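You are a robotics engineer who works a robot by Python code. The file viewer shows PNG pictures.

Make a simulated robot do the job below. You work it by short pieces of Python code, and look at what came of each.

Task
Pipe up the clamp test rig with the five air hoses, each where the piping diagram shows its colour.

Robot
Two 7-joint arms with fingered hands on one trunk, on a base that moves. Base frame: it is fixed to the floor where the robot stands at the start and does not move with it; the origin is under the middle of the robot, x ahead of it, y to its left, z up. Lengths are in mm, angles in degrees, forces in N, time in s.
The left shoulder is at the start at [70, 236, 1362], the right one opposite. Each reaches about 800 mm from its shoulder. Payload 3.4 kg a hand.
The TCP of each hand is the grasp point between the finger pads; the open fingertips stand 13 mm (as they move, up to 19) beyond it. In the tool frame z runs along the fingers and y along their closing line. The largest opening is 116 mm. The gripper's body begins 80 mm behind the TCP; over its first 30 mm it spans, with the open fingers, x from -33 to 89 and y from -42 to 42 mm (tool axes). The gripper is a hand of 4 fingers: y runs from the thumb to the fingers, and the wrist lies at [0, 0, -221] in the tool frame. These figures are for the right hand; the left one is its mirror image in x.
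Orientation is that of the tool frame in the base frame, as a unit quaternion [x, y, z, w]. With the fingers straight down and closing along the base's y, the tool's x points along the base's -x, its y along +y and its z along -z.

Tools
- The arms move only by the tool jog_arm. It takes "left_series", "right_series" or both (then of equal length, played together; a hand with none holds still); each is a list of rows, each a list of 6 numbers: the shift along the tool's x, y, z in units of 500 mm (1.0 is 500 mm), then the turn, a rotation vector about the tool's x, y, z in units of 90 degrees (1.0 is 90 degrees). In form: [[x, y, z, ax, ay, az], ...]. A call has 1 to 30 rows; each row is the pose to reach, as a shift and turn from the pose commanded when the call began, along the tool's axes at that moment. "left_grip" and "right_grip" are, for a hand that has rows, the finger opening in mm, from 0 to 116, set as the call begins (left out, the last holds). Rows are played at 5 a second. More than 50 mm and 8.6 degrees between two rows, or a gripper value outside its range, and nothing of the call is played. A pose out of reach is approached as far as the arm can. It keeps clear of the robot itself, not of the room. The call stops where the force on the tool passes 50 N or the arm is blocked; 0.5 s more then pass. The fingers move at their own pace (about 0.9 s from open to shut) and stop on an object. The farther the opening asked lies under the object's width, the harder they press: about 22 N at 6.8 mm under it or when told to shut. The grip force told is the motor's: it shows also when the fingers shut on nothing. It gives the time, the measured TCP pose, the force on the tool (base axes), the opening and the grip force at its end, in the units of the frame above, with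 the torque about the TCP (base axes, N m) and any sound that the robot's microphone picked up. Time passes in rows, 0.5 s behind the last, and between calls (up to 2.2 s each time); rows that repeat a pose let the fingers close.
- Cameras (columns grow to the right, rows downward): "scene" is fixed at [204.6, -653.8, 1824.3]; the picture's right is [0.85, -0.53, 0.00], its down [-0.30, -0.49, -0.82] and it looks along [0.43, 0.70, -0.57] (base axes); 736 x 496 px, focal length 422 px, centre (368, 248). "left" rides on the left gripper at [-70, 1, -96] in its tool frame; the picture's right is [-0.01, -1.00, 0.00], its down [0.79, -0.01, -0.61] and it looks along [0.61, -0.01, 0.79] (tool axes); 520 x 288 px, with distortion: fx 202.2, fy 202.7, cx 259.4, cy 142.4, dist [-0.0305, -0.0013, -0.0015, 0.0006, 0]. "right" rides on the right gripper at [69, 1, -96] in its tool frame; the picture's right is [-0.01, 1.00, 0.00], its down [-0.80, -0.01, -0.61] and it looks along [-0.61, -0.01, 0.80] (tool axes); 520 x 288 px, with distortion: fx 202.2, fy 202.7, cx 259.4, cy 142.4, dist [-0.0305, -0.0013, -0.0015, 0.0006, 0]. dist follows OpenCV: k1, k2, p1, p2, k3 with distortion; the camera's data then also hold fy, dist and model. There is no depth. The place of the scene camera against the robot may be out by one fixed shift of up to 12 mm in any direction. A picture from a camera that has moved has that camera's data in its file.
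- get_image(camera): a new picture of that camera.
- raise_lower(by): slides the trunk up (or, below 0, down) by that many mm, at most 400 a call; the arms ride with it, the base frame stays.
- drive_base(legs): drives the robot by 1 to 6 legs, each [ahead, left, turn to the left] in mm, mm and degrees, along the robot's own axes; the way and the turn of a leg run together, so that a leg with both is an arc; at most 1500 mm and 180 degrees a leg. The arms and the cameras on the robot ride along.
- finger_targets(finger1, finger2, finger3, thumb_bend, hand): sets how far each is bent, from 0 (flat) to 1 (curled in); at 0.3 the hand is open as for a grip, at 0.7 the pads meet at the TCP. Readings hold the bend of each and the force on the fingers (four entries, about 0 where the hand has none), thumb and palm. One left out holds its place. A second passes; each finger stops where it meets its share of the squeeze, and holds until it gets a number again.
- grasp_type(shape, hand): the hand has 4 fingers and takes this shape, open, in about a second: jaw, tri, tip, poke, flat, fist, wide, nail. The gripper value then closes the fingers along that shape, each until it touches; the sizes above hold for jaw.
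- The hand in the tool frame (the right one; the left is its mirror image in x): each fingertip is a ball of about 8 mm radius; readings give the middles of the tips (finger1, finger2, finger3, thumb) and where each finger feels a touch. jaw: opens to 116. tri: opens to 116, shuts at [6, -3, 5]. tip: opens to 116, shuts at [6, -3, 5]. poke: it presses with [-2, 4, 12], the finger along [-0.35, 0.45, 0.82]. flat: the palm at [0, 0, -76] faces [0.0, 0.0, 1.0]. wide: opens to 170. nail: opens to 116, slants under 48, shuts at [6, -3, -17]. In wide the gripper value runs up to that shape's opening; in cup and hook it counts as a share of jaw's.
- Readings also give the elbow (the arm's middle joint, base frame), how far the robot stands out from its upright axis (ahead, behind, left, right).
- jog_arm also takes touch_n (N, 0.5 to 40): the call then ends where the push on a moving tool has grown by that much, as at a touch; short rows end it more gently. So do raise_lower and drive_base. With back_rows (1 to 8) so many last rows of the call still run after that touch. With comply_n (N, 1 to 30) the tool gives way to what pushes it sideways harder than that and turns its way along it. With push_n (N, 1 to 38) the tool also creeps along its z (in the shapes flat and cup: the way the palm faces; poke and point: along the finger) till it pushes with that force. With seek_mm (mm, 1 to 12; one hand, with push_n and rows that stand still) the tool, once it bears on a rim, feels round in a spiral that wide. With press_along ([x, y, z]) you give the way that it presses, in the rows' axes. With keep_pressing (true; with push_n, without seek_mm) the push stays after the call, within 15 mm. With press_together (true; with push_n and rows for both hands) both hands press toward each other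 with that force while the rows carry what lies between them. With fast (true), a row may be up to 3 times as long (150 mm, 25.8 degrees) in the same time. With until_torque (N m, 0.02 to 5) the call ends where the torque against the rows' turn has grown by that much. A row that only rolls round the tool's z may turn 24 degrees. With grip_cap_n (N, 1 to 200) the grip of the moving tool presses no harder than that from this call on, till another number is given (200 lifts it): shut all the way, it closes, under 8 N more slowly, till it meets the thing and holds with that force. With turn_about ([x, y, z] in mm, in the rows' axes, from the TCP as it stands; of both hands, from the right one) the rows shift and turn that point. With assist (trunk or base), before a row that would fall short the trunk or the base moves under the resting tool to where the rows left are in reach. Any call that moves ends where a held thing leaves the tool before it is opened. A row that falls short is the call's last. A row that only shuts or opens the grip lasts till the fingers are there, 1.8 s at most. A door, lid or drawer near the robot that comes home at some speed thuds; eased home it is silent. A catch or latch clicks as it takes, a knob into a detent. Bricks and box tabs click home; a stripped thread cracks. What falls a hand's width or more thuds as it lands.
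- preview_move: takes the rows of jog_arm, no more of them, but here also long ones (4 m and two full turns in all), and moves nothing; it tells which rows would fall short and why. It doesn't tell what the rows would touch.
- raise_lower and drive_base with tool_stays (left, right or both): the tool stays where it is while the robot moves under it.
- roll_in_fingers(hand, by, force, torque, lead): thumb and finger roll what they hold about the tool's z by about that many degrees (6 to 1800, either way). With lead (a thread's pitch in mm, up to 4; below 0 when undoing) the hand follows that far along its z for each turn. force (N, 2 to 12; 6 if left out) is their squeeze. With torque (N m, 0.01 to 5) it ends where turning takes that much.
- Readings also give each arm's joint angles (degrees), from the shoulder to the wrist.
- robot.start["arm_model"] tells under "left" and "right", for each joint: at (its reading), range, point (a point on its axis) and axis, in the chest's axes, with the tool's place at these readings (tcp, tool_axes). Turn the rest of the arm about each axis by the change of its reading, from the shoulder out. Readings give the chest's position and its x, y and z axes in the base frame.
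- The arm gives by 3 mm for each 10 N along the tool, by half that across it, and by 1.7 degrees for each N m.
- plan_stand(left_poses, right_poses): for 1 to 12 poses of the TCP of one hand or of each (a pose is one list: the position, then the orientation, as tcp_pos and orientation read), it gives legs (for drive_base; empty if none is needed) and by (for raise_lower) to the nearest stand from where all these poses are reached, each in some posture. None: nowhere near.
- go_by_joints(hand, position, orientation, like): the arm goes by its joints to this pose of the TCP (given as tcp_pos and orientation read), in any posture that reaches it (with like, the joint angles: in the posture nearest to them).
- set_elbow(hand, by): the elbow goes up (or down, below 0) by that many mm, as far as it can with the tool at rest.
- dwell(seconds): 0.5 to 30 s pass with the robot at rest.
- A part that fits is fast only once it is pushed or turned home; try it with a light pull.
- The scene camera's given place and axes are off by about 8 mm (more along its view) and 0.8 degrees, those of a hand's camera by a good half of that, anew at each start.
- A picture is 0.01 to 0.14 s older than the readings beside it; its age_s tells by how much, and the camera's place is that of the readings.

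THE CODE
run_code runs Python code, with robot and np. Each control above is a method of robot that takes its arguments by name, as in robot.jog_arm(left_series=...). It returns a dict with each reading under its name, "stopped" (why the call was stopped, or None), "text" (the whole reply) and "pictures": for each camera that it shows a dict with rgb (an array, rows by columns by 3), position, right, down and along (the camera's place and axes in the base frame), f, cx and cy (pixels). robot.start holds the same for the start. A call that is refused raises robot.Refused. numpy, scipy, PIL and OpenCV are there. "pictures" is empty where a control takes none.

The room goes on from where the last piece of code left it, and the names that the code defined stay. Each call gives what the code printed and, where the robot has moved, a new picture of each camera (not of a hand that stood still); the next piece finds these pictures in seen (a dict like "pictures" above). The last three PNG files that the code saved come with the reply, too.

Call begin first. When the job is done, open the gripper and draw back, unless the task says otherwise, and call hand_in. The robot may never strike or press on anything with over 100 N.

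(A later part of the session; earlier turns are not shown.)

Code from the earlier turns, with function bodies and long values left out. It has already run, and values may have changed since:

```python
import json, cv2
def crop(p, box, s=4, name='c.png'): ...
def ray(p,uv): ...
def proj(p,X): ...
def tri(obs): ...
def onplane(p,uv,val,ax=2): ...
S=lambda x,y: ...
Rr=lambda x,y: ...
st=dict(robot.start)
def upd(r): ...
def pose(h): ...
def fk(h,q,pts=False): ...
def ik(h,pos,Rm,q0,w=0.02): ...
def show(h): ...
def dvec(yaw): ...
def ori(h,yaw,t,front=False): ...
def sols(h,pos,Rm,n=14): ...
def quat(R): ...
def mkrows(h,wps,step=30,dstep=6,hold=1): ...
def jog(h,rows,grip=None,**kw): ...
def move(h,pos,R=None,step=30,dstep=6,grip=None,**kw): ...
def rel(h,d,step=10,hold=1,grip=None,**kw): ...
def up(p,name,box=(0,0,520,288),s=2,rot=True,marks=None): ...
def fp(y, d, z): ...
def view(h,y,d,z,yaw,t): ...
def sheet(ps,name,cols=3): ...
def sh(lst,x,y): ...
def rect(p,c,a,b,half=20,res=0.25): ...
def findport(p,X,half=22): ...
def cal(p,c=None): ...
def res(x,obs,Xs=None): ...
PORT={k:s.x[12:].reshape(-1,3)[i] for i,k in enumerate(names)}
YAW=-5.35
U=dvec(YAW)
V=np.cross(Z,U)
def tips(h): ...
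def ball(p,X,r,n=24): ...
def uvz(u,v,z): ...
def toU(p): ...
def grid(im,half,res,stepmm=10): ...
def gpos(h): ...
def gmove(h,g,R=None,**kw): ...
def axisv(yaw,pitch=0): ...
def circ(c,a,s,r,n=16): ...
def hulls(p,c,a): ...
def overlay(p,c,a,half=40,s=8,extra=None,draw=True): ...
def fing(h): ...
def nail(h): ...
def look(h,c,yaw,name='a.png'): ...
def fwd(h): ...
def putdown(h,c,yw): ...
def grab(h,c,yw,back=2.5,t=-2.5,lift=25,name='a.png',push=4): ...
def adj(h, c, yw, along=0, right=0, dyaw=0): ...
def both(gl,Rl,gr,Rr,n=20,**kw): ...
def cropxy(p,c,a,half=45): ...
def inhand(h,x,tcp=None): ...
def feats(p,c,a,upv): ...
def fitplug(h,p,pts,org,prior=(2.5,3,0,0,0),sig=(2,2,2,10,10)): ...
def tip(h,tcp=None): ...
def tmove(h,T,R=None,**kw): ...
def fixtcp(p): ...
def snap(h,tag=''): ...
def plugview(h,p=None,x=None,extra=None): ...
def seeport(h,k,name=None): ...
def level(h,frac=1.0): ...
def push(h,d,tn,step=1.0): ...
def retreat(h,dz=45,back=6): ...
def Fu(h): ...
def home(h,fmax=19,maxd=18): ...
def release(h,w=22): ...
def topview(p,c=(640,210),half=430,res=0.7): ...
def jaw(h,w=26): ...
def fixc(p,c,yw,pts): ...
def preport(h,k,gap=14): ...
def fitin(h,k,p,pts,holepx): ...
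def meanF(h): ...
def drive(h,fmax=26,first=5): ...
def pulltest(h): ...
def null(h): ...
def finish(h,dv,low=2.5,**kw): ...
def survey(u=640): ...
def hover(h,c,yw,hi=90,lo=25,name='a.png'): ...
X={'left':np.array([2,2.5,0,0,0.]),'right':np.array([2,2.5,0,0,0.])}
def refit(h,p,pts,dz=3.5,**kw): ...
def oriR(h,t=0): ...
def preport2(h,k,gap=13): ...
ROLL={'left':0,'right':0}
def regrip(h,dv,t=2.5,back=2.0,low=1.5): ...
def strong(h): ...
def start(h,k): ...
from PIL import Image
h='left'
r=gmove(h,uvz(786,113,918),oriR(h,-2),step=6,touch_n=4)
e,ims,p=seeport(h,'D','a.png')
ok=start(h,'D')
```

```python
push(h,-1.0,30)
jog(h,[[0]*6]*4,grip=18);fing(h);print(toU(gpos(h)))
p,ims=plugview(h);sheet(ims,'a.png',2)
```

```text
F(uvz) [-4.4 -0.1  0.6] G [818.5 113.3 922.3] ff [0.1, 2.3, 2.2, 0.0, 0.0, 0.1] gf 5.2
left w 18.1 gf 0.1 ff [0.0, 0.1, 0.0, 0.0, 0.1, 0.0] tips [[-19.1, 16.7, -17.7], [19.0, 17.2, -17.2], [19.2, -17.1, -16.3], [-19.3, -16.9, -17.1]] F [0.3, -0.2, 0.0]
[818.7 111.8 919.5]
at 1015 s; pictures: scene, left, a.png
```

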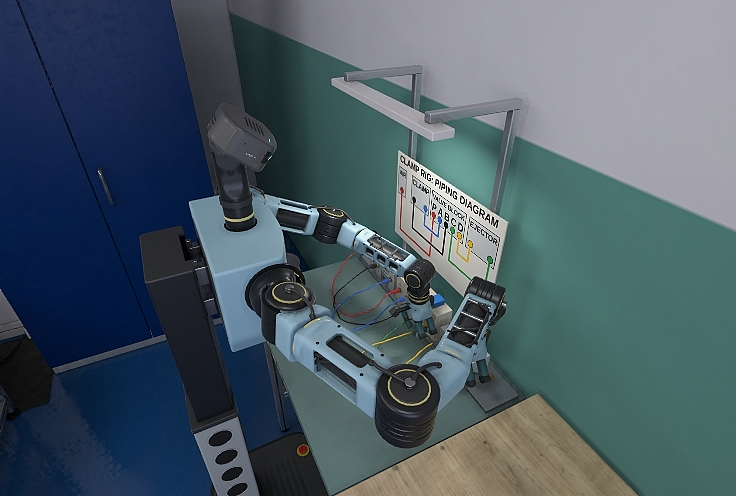

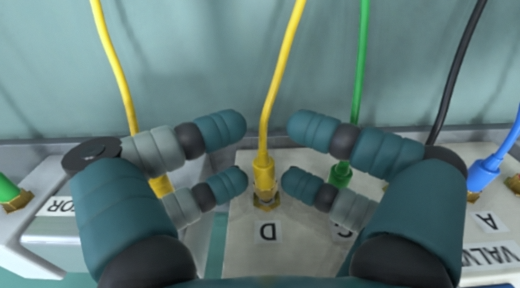

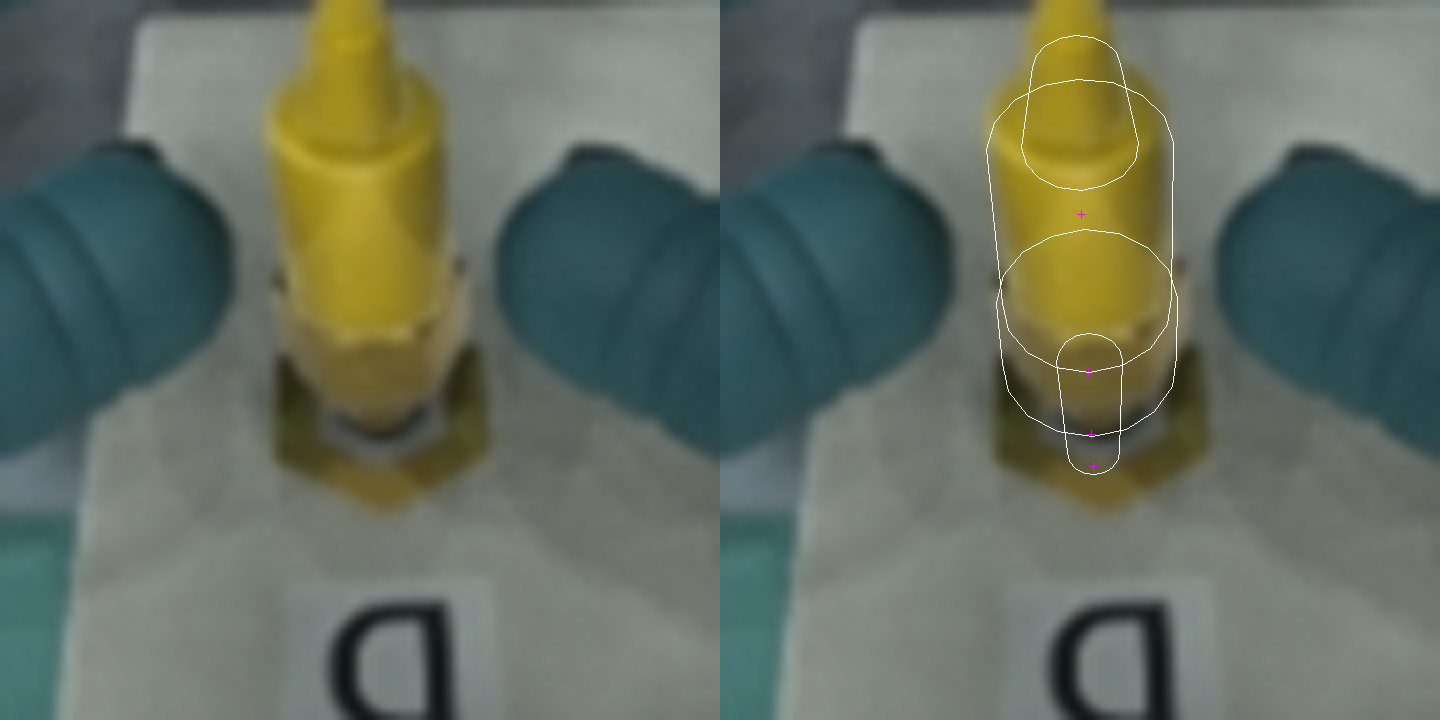

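```python
dv,xx=fitin(h,'D',p,[(357,168),(370,338),(377,408)],(379,405));print(toU(gpos(h))+dv)
ROLL['left']=8
i0=regrip(h,(dv[0],dv[1],dv[2]),low=2.0);fing(h);print(st.get(h+'_touch'));show(h)
sheet([i0],'a.png',2)
```

```text
depth,pitch,yaw [4.  1.1 1.8] res [-0.  -0.   0.1  0.1 -0.1 -0.1] hole-map [-0.  -0.5  0.9] sleeve-G [-1.1  0.1 -5.9]
[817.6 111.9 913.6]
G [816.3 113.1 911.2] want [815.6 111.9 911.6]
left w 18.1 gf 0.1 ff [0.0, 0.0, 0.1, 0.0, 0.0, 0.0] tips [[-19.1, 16.7, -17.7], [19.0, 17.2, -17.2], [19.2, -17.1, -16.3], [-19.3, -16.9, -17.1]] F [0.5, -0.2, -0.1]
[None, [18.1, 5.2, -16.1], [18.8, -5.9, -16.4], None]
left p [805.5  40.7 892.5] z [0.06, 0.133, -0.989] x [0.994, -0.097, 0.047] F [0.5, -0.2, -0.1] w 18.1 gf 0.1 q [68.0, -12.0, -92.0, 47.0, 66.0, -83.0, -28.0] elb [648.0, 273.0, 1189.0] stop None
at 1017 s; pictures: scene, left, a.png
```

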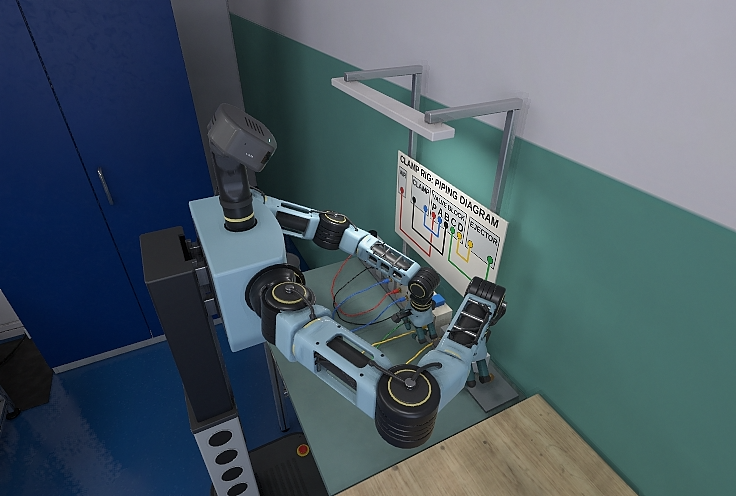

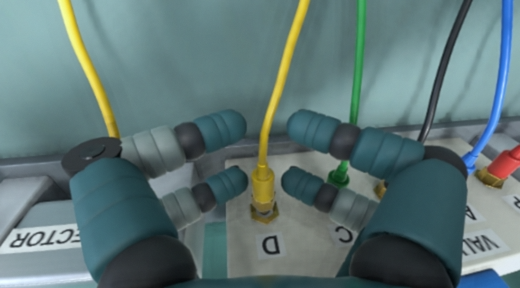

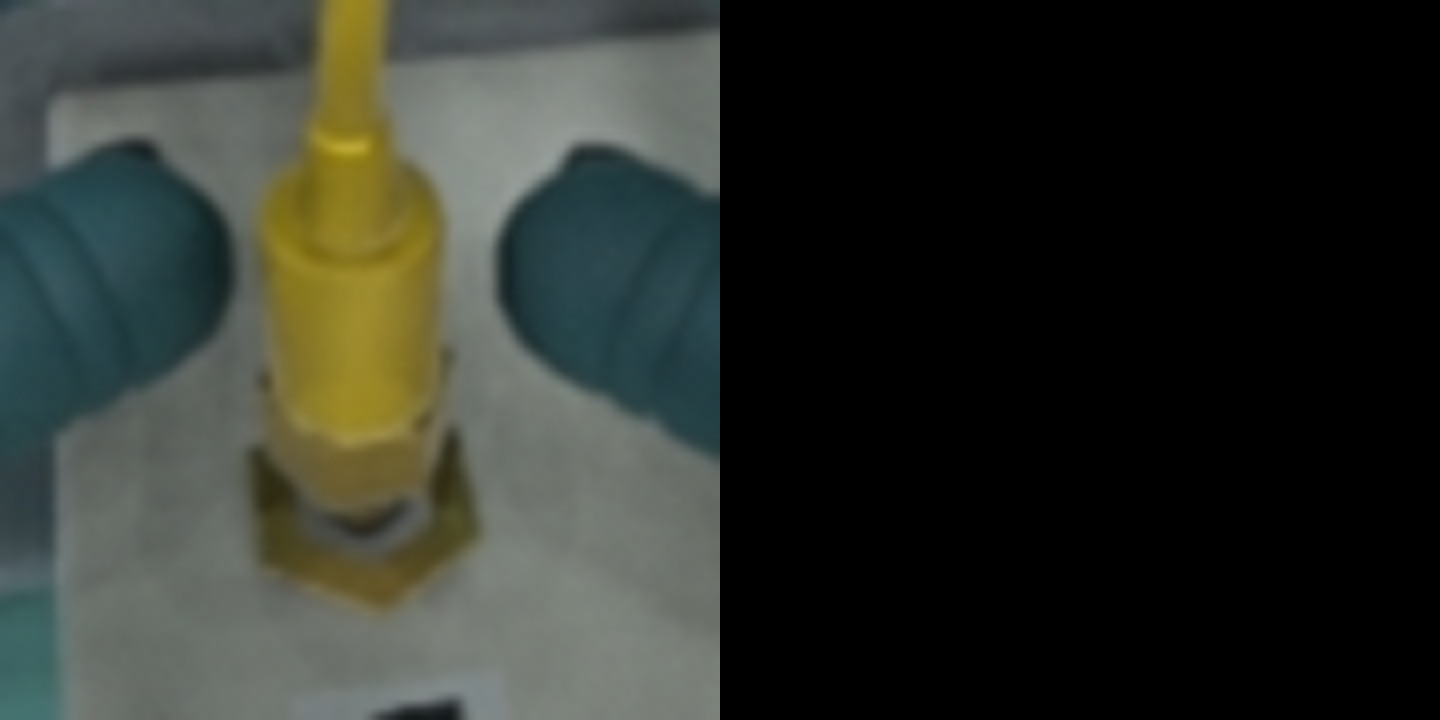

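```python
rel(h,uvz(0,-0.8,-0.6),touch_n=3)
jog(h,[[0]*6]*4,grip=0);fing(h);print(st.get(h+'_touch'))
ims=[plugview(h)[1][0]]
if strong(h):
    null(h);ok=drive(h,fmax=19,first=4);ims.append(plugview(h)[1][0])
    if ok: ims.append(pulltest(h))
sheet(ims,'a.png',2)
```

```text
left w 0.0 gf 22.4 ff [0.0, 19.8, 19.6, 0.0, 0.0, 0.0] tips [[-19.0, 6.1, -18.8], [19.7, 11.2, -18.3], [19.4, -11.9, -18.2], [-19.2, -4.6, -17.4]] F [3.2, -0.9, 0.1]
[None, [18.0, 5.4, -18.4], [18.9, -6.6, -18.0], None]
meanF [ 3.4  0.3 -0.1] T [0.0, 0.05, 0.02] G [816.2 112.9 912.5]
F(uvz) [-3.4  0.9  0.5] G [818.5 112.5 911.6] ff [0.0, 19.6, 19.8, 0.0, 0.0, 0.0] gf 22.3
F(uvz) [-5.   0.8  0.2] G [820.  112.2 913.3] ff [0.1, 19.6, 20.0, 0.0, 0.0, 0.1] gf 21.6
F(uvz) [-8.8  1.3 -0.4] G [821.1 111.9 911.7] ff [0.0, 19.6, 20.8, 0.0, 0.0, 0.0] gf 22.2
F(uvz) [-13.2   1.3   0.8] G [822.4 112.  912.1] ff [0.0, 19.3, 21.6, 0.1, 0.1, 0.1] gf 22.3
  >> heard: snap
F(uvz) [-10.4   1.8   0.5] G [825.8 113.2 912.9] ff [0.0, 19.7, 21.5, 0.0, 0.0, 0.1] gf 21.5
F(uvz) [-10.    2.3  -0.3] G [826.2 110.3 911. ] ff [0.1, 19.5, 21.7, 0.0, 0.0, 0.1] gf 21.6
F(uvz) [-15.5   4.4  -0.1] G [826.6 110.2 911. ] ff [0.1, 18.9, 23.0, 0.0, 0.1, 0.1] gf 21.7
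F(uvz) [-20.8   4.2   0.5] G [826.8 111.6 911.1] ff [0.0, 19.1, 24.2, 0.1, 0.0, 0.0] gf 21.8
snap True
F(uvz) [-9.2  2.4  0.3] G [825.9 112.  912.6] ff [0.0, 20.0, 23.0, 0.1, 0.0, 0.0] gf 22.1
F(uvz) [ 2.5 -0.4  0. ] G [825.7 112.3 911.5] ff [0.0, 21.0, 20.7, 0.0, 0.0, 0.1] gf 21.7
F(uvz) [ 7.5  0.4 -0.2] G [825.5 112.5 911.6] ff [0.0, 20.7, 20.5, 0.0, 0.1, 0.1] gf 21.6
F(uvz) [ 2.5 -0.2 -0.2] G [825.7 112.5 911.6] ff [0.0, 20.7, 20.4, 0.1, 0.0, 0.0] gf 21.6
at 1034 s; pictures: scene, left, a.png
```

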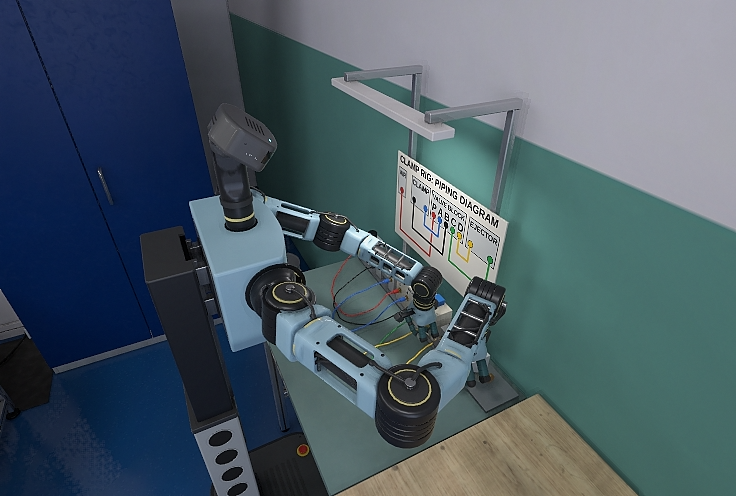

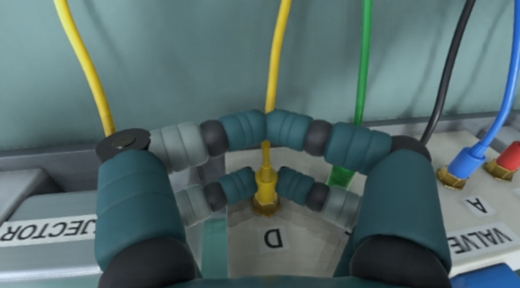

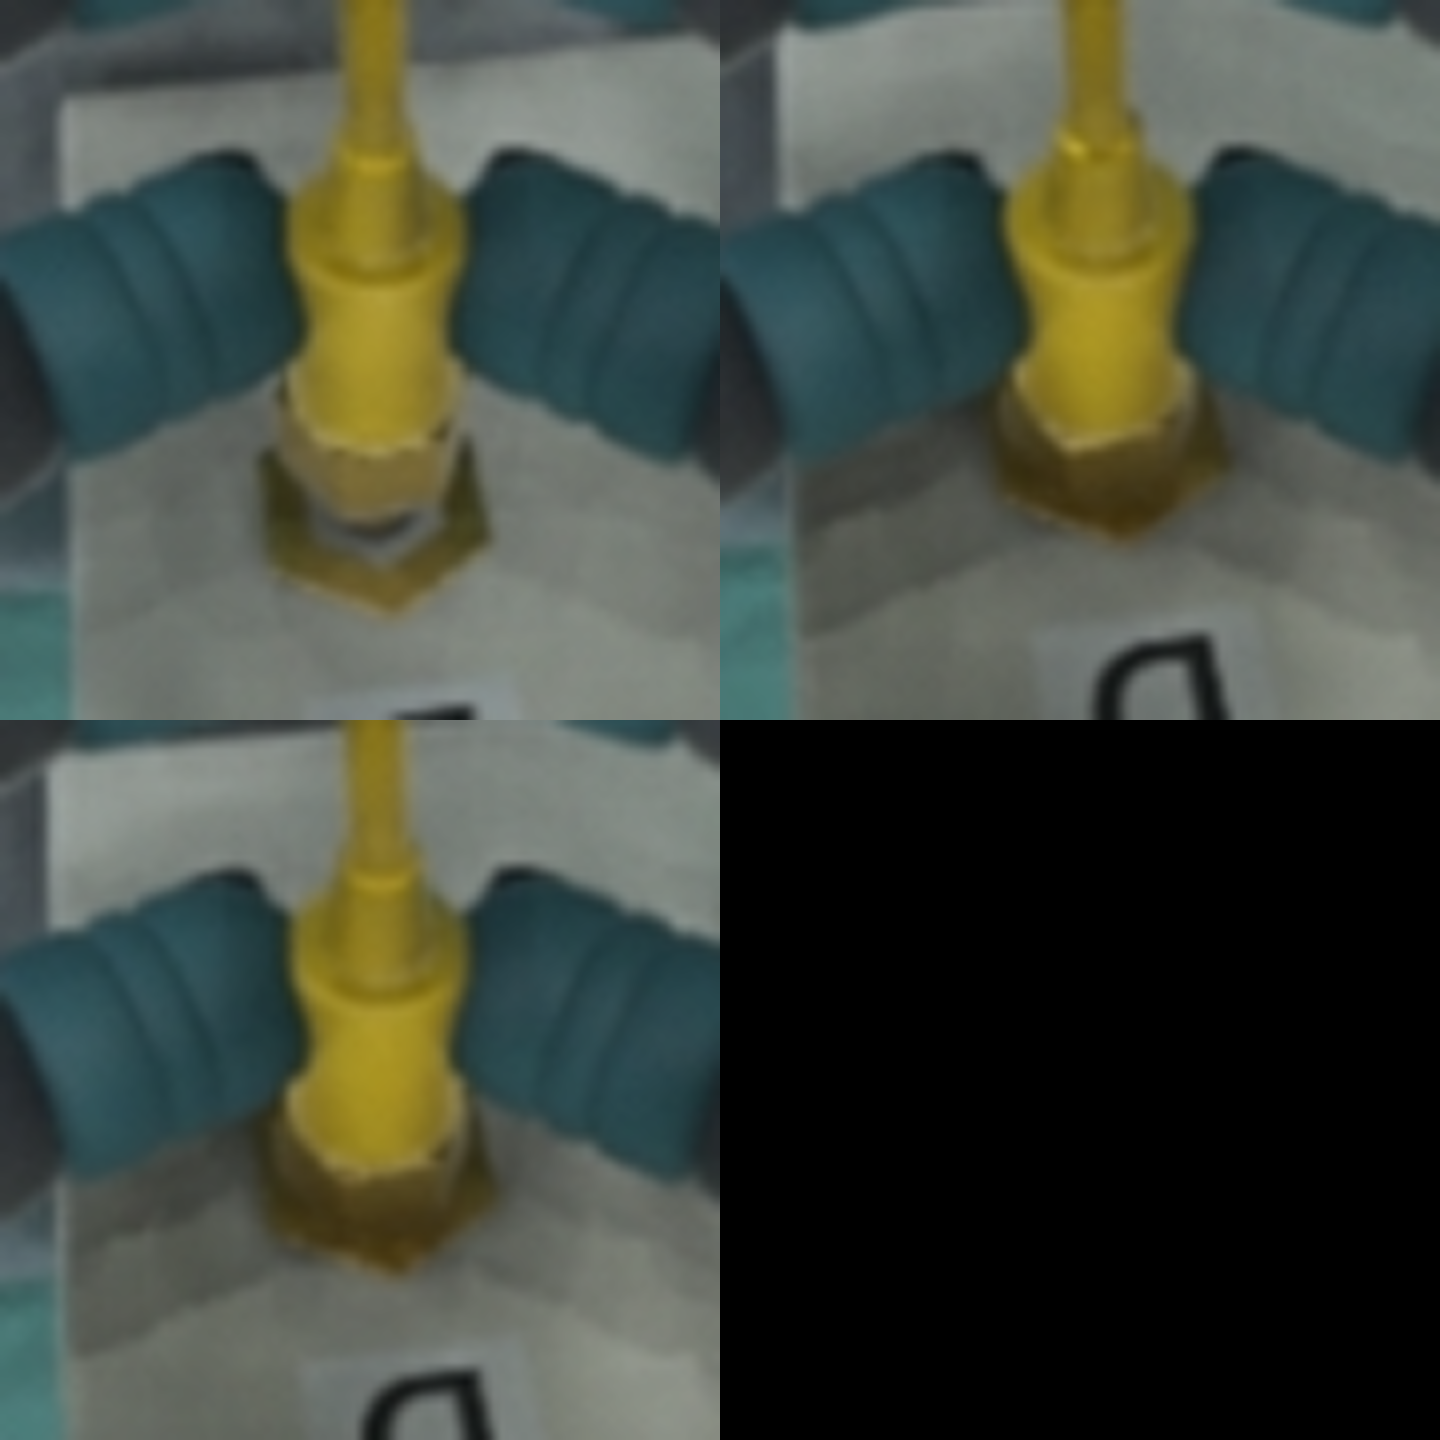

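```python
push(h,1.2,30);r=release('left',18);print(r['stopped'],toU(gpos('left')));ROLL['left']=0
gmove('left',uvz(760,200,1020),ori('left',YAW,0),step=20)
tiles={}
def insp(h,v,keys):
    gmove(h,uvz(775,v,1000),ori(h,YAW,0),step=30,grip=90);jog(h,[[0]*6]*3)
    p=cal(snap(h))
    for k in keys:
        im=rect(p,PORT[k]-U*18,-V,-U,36,0.2);im=np.ascontiguousarray(im);cv2.putText(im,k,(5,22),0,0.7,(255,255,255),2);tiles[k]=im
insp('left',500,['AIR']);insp('left',410,['CLL','CLR']);insp('left',265,['P','A']);insp('left',172,['B','C'])
gmove('left',uvz(720,450,1060),ori('left',YAW,0),step=30)
insp('right',75,['D','EJL']);insp('right',-70,['EJR'])
sheet([tiles[k] for k in ['AIR','CLL','CLR','P','A','B','C','D','EJL','EJR']],'a.png',4)
```

```text
F(uvz) [-2.9  0.3  0.2] G [826.  112.4 911.5] ff [0.1, 20.5, 20.7, 0.0, 0.1, 0.0] gf 21.5
None [759.8 113.4 998.4]
at 1063 s; pictures: scene, right, left, a.png
```

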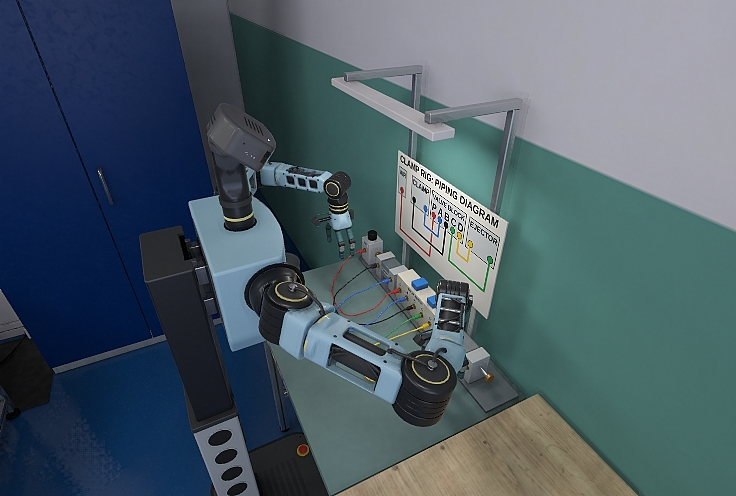

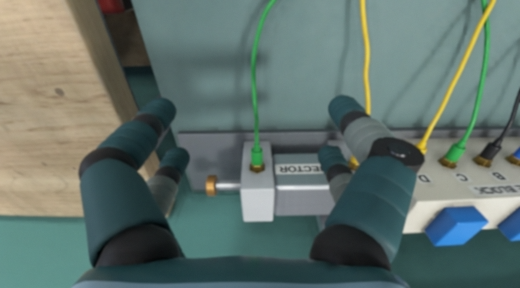

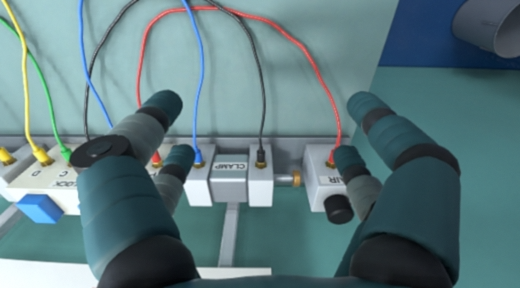

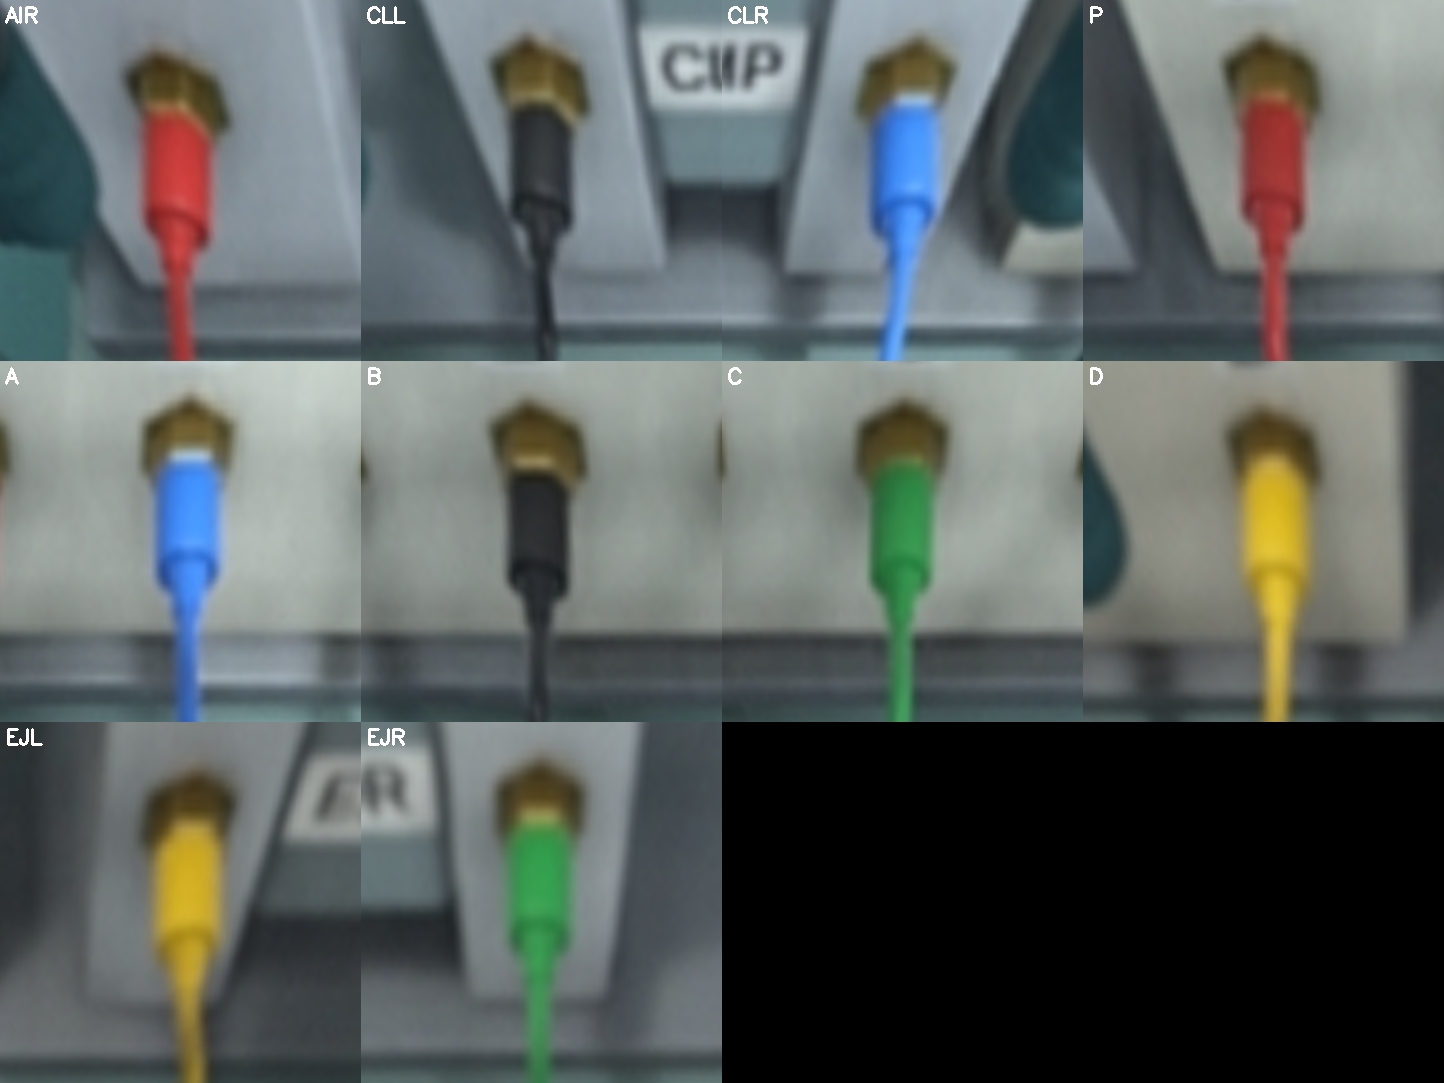

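```python
gmove('right',uvz(720,-80,1090),ori('right',YAW,0),step=25,grip=116)
gmove('left',uvz(720,440,1090),ori('left',YAW,0),step=25,grip=116)
r=upd(robot.drive_base(legs=[[-300,0,0]]));print(r['stopped'],toU(np.array(st['chest position'])),toU(gpos('right')),toU(gpos('left')))
upd(robot.dwell(seconds=3))
im=snap('scene')['rgb']
Image.fromarray(im[130:430,270:550]).resize((1260,1350),Image.BICUBIC).save('a.png')
```

```text
None [  15.7  173.7 1293.8] [ 420.5  -84.  1090.1] [ 423.9  435.2 1090.2]
at 1072 s; pictures: scene, right, left, a.png
```

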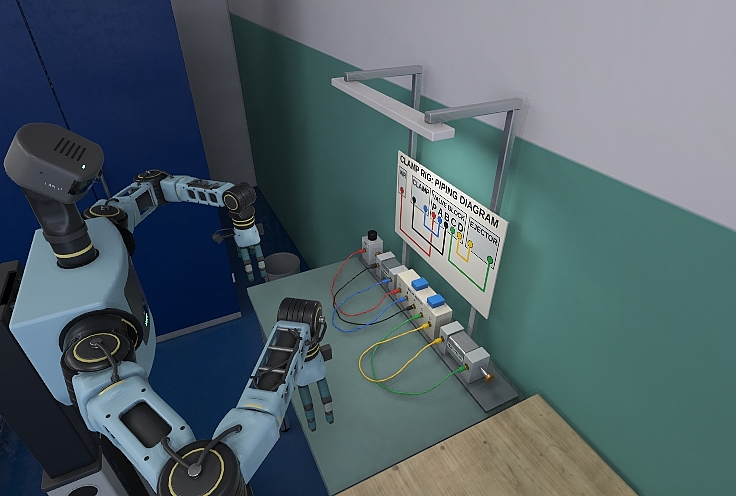

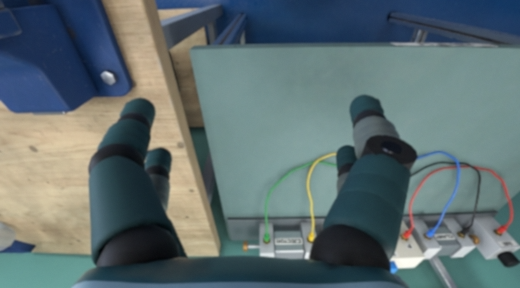

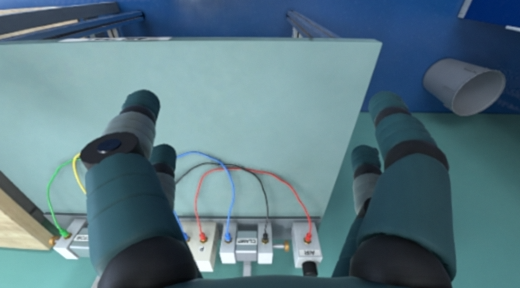

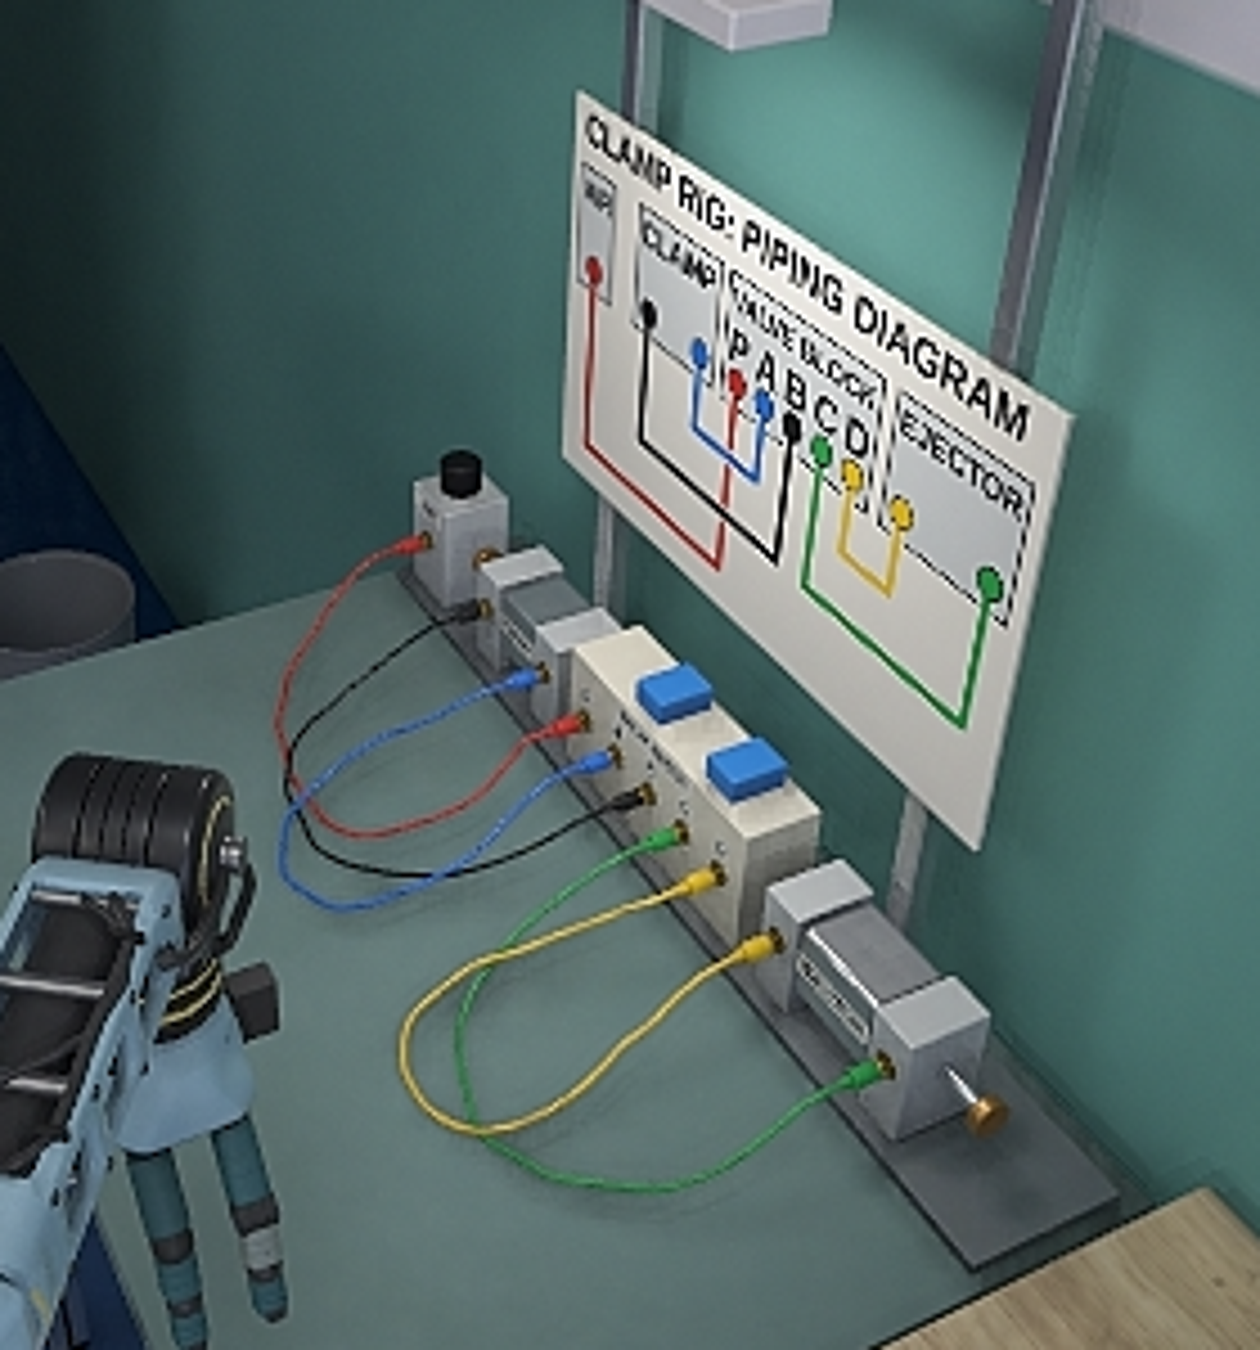

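Request:
hand_in()

```text
Handed in.
```

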